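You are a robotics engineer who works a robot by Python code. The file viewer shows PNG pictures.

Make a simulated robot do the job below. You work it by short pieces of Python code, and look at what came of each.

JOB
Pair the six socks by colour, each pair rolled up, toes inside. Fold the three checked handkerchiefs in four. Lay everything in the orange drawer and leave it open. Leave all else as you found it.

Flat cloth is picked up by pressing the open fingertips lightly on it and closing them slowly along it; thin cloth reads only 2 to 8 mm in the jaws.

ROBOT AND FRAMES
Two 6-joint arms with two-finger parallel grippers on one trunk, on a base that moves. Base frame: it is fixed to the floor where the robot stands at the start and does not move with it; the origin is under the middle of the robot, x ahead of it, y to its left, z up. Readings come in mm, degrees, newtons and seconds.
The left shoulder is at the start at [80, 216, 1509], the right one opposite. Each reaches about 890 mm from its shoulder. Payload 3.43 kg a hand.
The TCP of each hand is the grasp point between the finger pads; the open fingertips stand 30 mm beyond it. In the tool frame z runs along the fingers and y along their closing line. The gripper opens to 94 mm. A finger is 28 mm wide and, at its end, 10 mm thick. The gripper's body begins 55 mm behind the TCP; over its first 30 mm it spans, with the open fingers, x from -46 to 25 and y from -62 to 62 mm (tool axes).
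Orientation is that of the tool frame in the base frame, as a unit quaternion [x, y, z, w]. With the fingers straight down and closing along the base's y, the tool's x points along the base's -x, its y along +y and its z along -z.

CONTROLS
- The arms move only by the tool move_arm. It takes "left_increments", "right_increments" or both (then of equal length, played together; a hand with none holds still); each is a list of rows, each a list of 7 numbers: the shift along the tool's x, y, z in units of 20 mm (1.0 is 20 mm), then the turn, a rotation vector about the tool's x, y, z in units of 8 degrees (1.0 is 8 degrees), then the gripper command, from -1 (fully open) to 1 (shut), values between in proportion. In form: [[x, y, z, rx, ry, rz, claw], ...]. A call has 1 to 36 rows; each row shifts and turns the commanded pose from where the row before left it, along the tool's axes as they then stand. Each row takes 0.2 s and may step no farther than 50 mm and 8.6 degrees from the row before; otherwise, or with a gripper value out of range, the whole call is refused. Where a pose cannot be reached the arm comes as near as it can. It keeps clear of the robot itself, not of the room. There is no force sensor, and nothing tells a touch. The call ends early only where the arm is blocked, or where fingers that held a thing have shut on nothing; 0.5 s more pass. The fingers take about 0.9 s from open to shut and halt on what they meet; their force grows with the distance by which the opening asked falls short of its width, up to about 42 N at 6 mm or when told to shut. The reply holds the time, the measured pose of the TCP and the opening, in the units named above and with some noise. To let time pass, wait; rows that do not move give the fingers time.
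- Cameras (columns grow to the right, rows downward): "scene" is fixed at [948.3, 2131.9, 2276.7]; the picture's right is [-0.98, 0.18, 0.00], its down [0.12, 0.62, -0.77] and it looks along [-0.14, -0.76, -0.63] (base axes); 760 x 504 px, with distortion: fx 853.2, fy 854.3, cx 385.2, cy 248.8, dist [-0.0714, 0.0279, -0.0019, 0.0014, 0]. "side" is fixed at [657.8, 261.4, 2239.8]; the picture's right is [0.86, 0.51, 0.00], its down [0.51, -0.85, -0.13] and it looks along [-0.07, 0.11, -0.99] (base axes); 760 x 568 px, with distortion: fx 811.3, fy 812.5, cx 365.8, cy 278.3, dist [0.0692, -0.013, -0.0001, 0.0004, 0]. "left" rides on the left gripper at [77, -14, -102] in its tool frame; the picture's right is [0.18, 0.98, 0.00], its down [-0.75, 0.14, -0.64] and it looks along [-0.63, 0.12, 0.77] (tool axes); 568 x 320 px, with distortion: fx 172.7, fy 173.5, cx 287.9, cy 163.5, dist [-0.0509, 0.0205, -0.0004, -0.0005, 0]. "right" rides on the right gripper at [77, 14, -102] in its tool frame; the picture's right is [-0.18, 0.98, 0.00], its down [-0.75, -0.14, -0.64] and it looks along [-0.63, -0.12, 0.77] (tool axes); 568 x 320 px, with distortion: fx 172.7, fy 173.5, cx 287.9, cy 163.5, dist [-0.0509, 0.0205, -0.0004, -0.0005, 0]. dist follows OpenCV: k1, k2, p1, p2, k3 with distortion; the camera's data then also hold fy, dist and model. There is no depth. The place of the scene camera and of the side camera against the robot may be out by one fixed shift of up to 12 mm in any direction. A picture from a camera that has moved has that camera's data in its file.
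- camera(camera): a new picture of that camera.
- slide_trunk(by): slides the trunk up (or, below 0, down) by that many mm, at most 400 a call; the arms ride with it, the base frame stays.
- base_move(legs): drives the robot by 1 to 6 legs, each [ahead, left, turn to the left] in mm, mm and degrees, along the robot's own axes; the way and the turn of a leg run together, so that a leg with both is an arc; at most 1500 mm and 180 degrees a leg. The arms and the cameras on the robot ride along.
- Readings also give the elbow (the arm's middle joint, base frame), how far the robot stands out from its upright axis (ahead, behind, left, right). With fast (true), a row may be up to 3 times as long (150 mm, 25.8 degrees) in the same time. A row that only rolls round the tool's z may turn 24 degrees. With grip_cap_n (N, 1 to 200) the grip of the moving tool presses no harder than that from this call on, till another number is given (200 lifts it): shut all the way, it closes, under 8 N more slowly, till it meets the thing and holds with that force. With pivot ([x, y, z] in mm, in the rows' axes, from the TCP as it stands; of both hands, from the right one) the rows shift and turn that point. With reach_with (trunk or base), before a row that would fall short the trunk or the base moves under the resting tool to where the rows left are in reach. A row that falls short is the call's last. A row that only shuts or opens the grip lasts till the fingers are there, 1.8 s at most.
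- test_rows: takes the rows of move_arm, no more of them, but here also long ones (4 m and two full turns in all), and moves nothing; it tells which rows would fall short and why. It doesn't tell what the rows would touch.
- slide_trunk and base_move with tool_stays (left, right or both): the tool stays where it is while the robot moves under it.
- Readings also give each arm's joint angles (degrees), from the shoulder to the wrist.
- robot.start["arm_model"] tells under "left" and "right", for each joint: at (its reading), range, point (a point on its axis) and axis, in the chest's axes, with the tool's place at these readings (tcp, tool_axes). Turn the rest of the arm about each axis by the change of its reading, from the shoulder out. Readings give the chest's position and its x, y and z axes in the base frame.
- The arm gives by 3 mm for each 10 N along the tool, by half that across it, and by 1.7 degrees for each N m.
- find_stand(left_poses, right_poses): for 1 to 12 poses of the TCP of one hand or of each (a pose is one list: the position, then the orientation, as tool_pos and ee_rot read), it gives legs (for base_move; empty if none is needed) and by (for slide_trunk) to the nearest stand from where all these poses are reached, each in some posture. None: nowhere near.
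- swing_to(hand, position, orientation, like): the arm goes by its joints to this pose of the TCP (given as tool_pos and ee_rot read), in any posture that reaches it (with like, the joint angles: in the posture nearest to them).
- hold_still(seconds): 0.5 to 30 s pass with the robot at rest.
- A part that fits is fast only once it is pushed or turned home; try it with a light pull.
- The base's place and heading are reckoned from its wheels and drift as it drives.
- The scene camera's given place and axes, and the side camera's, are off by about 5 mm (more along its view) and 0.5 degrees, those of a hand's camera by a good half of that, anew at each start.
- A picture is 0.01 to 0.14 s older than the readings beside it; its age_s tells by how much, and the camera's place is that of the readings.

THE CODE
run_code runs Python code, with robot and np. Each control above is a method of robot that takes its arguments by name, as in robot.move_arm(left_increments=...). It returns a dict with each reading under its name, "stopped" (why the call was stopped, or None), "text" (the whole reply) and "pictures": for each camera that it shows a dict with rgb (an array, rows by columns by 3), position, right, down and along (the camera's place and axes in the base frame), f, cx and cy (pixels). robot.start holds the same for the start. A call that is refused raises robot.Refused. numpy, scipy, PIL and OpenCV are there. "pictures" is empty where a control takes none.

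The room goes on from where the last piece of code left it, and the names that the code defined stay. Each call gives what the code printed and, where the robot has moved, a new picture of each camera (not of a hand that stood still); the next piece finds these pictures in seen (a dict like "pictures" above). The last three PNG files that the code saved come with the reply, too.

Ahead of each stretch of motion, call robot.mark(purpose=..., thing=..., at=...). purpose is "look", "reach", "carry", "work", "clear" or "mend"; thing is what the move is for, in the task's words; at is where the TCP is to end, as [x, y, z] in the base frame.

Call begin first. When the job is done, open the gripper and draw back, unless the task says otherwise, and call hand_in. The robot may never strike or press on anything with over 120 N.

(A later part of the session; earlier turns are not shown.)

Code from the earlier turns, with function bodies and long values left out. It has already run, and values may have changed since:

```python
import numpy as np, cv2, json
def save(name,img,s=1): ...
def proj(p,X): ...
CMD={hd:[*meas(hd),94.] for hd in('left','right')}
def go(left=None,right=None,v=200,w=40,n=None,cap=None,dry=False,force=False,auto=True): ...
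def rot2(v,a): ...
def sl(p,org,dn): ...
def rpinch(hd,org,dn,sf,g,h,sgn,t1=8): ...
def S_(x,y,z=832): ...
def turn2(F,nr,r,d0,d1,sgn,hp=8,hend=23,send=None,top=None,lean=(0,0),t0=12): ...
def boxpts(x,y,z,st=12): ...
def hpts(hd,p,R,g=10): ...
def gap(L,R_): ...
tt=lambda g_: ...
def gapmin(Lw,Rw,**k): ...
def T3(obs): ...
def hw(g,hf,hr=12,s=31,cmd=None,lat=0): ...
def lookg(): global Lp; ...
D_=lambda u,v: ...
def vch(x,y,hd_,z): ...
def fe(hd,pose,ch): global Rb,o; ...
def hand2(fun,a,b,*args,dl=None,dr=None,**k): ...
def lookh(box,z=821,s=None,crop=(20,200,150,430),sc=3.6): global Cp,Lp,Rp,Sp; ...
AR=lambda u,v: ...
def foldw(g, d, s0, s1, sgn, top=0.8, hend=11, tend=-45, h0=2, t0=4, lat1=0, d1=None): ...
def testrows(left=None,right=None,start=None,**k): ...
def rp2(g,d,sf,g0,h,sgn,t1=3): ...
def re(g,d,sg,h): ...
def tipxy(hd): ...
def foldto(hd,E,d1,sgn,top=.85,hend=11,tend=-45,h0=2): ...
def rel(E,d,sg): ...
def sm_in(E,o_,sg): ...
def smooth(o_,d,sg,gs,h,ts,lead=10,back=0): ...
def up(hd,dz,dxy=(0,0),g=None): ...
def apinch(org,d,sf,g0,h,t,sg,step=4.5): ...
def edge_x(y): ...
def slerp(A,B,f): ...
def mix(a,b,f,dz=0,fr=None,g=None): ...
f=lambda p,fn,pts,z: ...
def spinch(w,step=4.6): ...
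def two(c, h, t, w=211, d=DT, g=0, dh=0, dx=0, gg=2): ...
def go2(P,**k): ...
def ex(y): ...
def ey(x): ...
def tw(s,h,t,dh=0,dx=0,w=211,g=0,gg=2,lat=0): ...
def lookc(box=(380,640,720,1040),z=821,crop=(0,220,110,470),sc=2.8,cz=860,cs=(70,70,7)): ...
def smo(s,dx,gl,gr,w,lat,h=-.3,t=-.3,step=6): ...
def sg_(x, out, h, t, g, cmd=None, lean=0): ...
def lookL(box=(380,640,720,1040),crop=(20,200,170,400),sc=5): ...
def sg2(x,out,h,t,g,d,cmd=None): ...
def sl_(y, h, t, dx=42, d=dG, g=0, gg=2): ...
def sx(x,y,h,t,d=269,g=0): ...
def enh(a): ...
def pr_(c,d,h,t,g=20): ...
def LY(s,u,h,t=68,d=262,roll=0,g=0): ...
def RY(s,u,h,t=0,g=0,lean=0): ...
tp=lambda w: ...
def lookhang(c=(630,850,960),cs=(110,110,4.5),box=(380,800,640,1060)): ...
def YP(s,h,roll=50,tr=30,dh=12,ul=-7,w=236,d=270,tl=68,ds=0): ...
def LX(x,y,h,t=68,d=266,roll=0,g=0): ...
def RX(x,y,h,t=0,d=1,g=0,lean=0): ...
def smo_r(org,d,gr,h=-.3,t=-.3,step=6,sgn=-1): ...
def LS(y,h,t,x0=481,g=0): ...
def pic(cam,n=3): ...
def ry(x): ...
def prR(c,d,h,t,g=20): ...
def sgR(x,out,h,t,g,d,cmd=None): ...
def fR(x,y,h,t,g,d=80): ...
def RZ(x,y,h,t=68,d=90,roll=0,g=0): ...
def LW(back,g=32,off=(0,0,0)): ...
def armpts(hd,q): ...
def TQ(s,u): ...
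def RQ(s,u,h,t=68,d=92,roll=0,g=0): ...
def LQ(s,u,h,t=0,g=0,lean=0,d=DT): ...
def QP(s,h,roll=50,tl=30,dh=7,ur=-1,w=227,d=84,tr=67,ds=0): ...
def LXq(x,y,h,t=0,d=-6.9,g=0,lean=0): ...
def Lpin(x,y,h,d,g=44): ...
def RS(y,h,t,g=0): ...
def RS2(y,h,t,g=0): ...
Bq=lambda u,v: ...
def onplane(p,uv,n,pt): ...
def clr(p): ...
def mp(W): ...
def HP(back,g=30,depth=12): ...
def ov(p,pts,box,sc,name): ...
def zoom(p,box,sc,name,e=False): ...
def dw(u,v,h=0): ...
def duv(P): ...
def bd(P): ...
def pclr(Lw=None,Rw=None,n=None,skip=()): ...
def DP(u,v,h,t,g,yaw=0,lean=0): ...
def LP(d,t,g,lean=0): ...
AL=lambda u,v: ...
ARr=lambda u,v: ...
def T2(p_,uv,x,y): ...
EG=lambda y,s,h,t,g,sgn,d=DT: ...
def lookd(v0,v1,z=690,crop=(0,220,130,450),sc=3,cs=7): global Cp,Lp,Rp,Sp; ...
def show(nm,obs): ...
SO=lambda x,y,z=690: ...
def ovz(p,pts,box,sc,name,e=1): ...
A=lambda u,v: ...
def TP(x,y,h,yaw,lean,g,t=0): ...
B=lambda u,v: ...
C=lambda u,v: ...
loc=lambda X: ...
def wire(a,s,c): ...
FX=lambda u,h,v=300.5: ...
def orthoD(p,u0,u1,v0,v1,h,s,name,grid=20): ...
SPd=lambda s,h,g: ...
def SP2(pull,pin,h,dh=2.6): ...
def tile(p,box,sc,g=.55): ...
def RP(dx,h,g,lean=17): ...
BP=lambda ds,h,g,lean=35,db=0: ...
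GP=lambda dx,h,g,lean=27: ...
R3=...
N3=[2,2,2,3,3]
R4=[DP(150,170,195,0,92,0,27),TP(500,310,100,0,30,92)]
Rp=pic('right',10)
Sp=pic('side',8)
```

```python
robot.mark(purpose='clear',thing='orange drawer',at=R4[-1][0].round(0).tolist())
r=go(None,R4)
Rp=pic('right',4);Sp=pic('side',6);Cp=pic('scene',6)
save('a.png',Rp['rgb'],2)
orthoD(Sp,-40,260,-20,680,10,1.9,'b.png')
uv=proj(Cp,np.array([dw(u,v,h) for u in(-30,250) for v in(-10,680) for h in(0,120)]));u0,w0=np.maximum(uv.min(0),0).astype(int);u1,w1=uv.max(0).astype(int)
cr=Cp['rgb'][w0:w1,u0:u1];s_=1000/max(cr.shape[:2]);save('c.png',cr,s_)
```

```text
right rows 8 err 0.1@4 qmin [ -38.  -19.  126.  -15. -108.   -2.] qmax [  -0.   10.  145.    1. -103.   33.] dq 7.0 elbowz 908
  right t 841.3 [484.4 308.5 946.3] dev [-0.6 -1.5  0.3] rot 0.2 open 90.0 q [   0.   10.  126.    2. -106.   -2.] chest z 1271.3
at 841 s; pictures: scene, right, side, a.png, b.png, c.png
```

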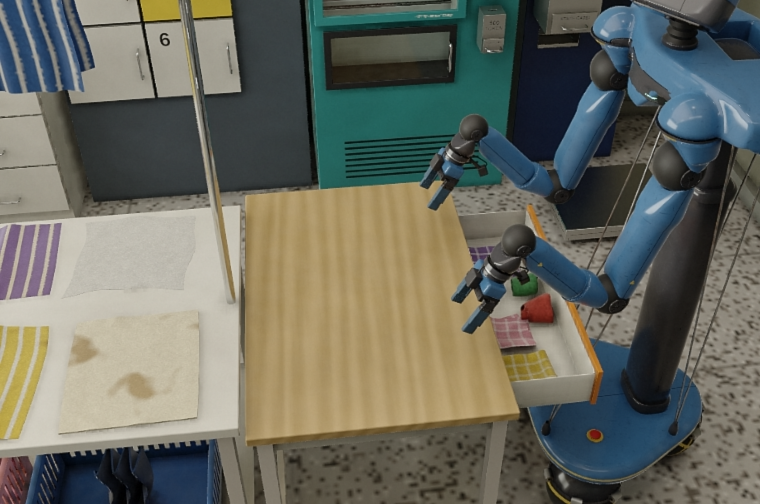

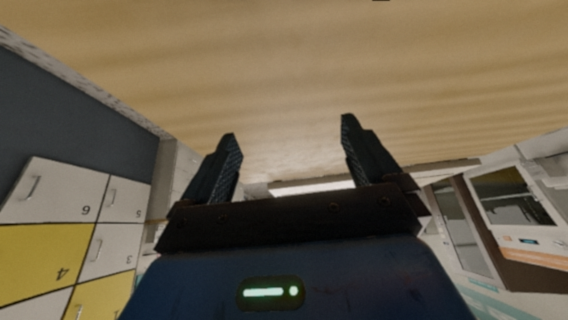

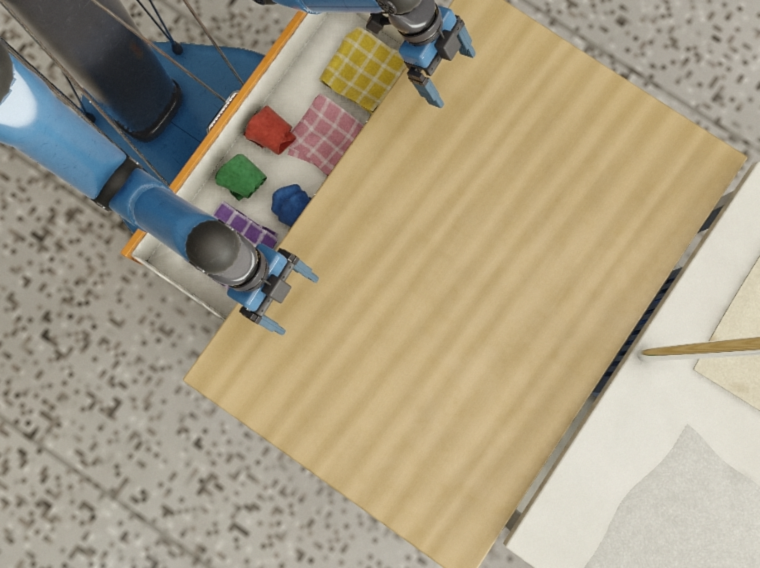

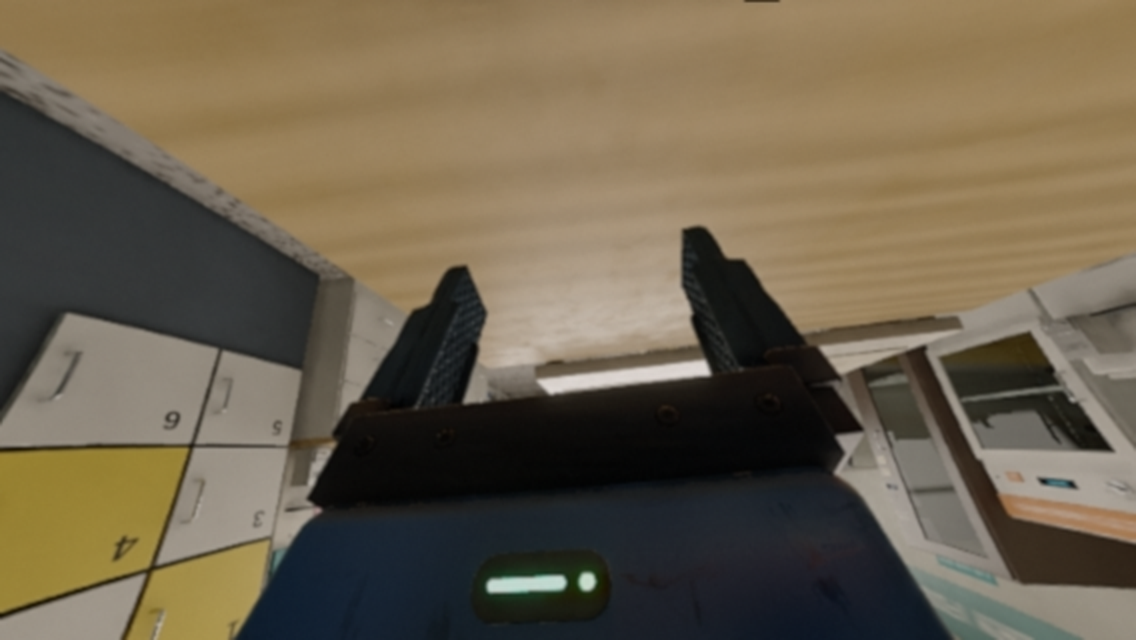

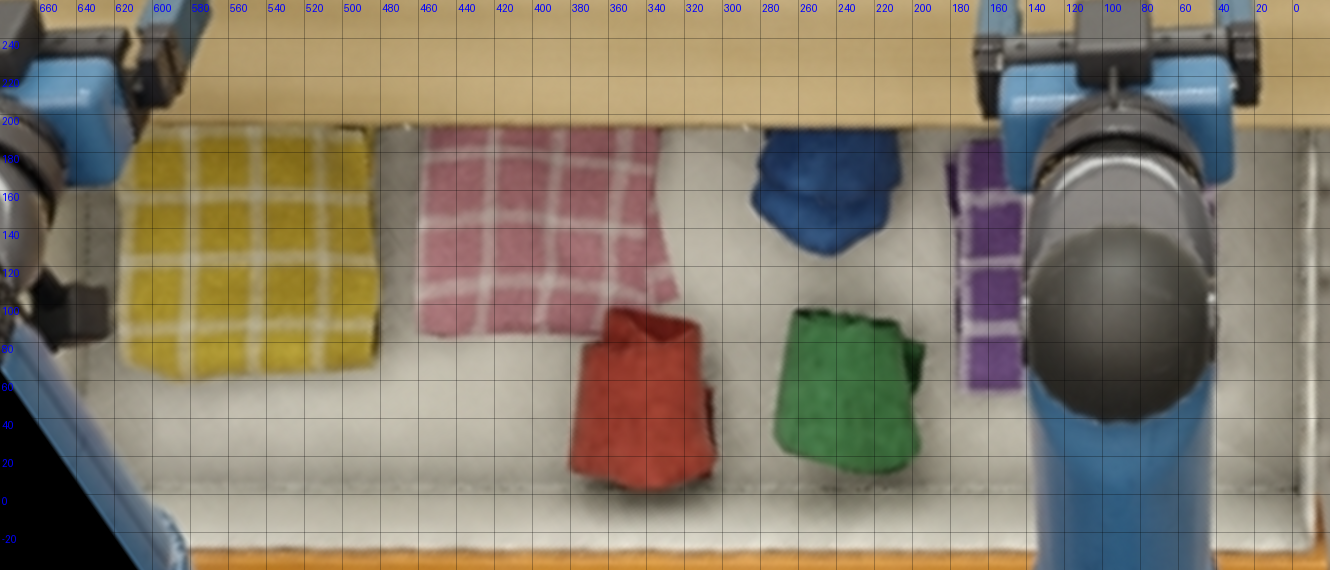

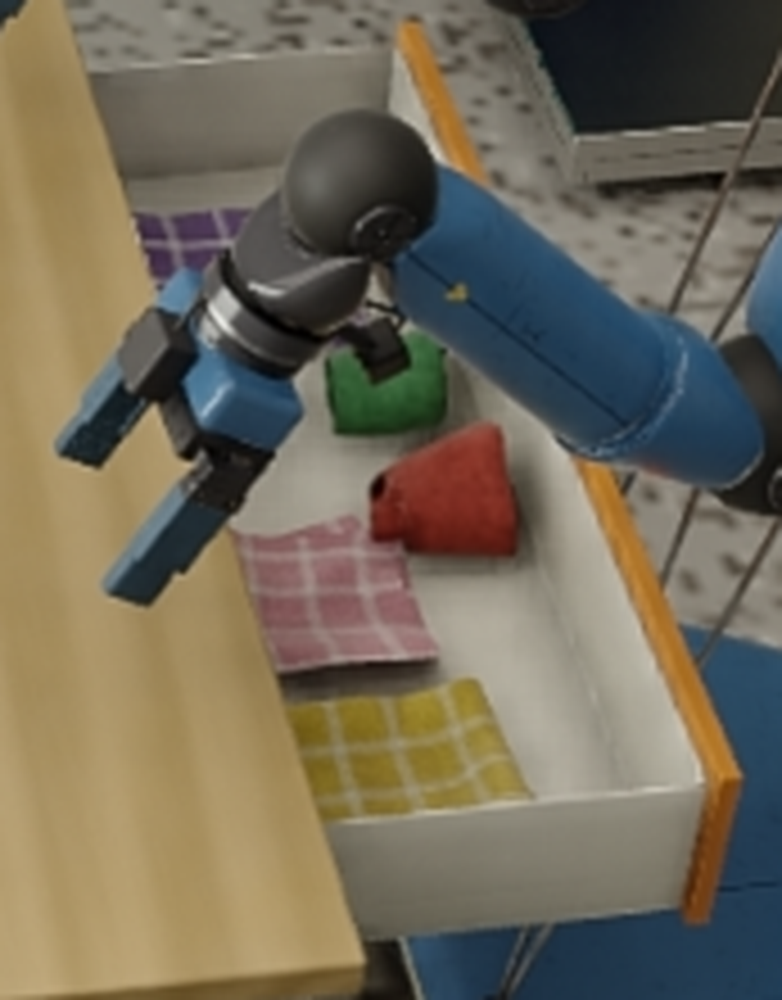

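```python
S0=pic('side',6)
r=robot.hold_still(seconds=3)
S1=pic('side',6);C1=pic('scene',4)
a=S0['rgb'][10:300,170:410].astype(float);b=S1['rgb'][10:300,170:410].astype(float)
d=np.abs(a/a.mean()-b/b.mean())*a.mean()
print('max diff',d.max().round(1),'px>25',(d.max(2)>25).sum())
save('a.png',np.hstack([a,b]),2.6)
st=robot.start['pictures']['scene']['rgb']
save('b.png',np.vstack([st,C1['rgb']]),1.2)
print(r['left_opening'],r['right_opening'])
```

```text
max diff 65.0 px>25 90
91.8 90.0
at 844 s; pictures: scene, side, a.png, b.png
```

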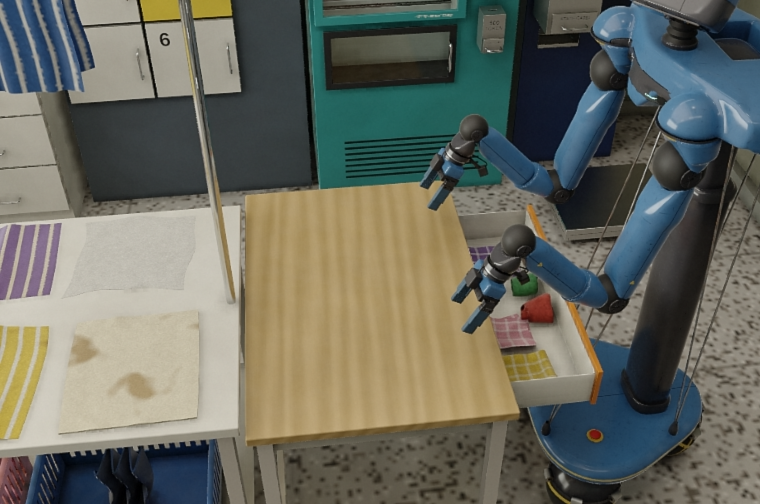

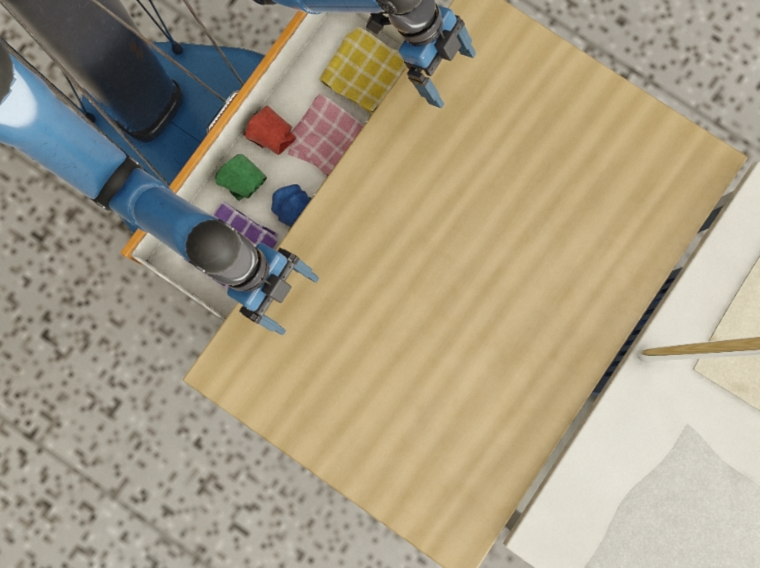

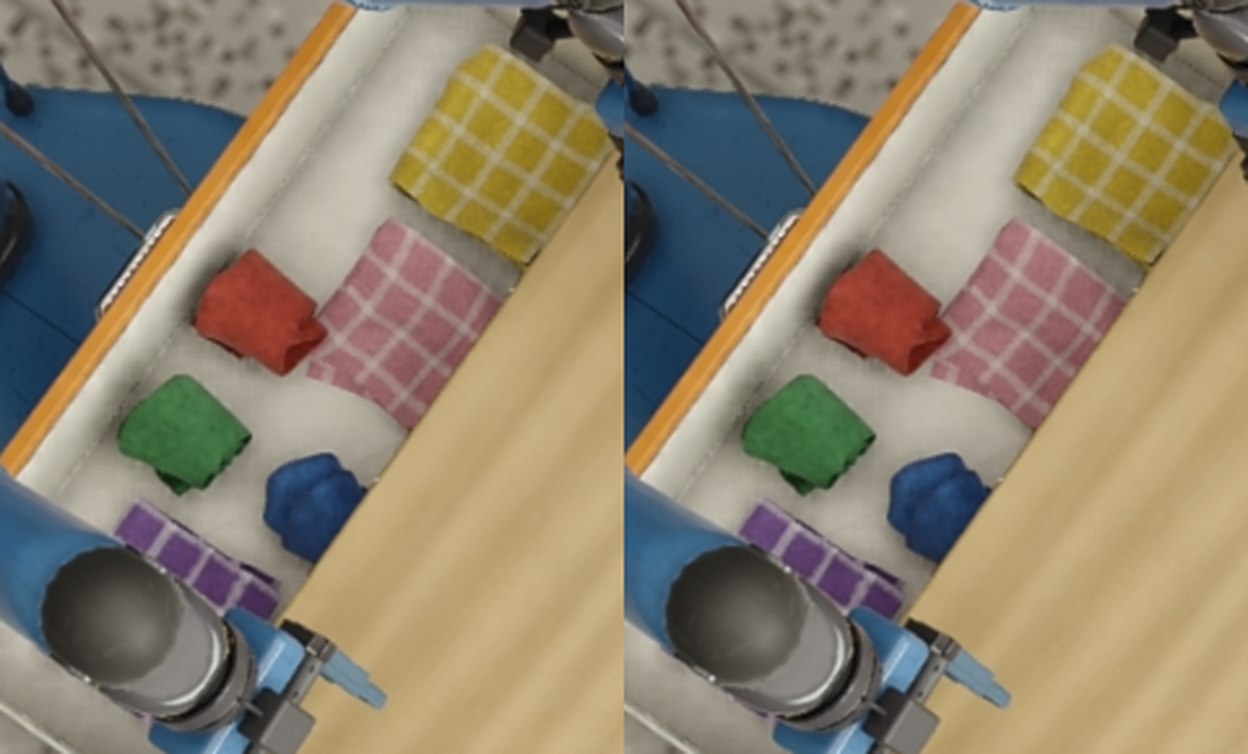

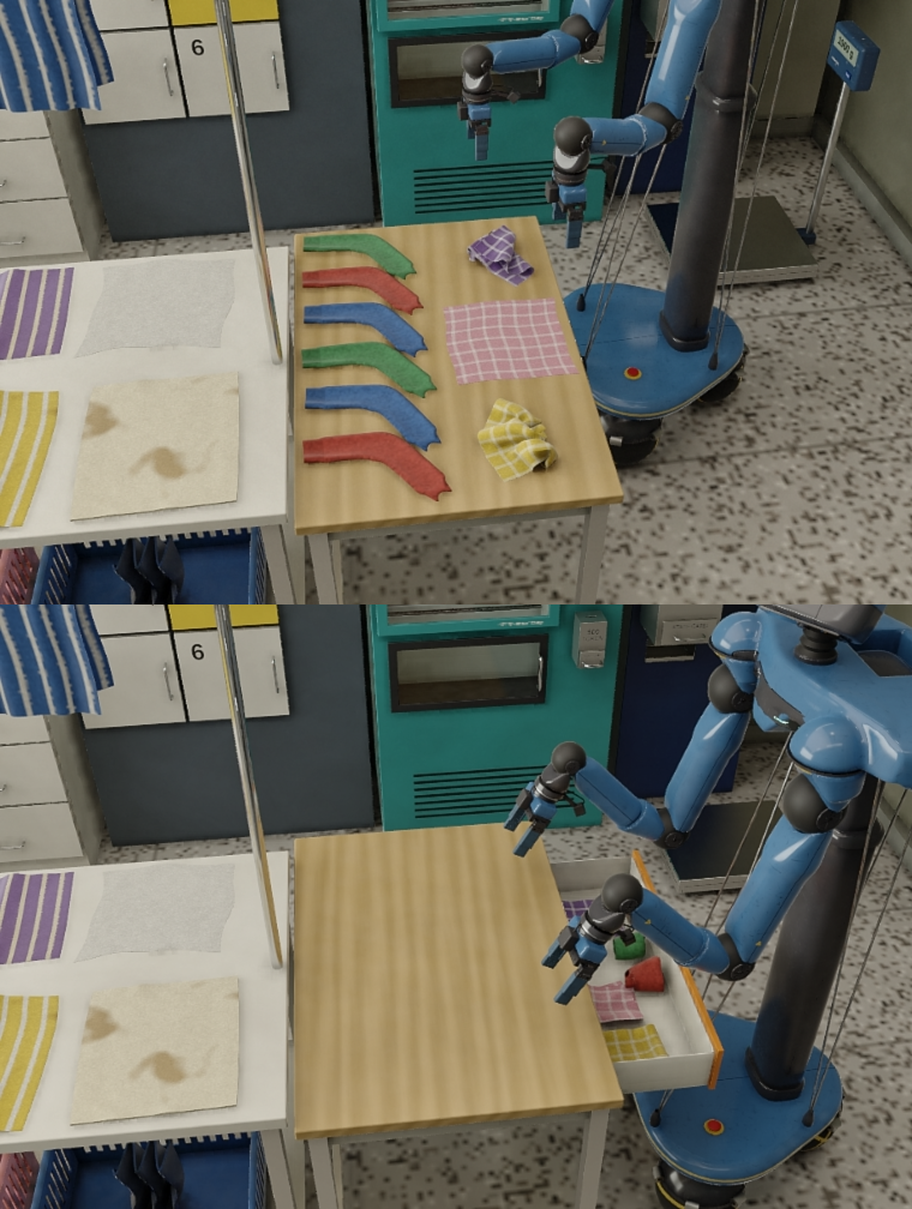

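Request:
hand_in()

```text
Handed in.
```

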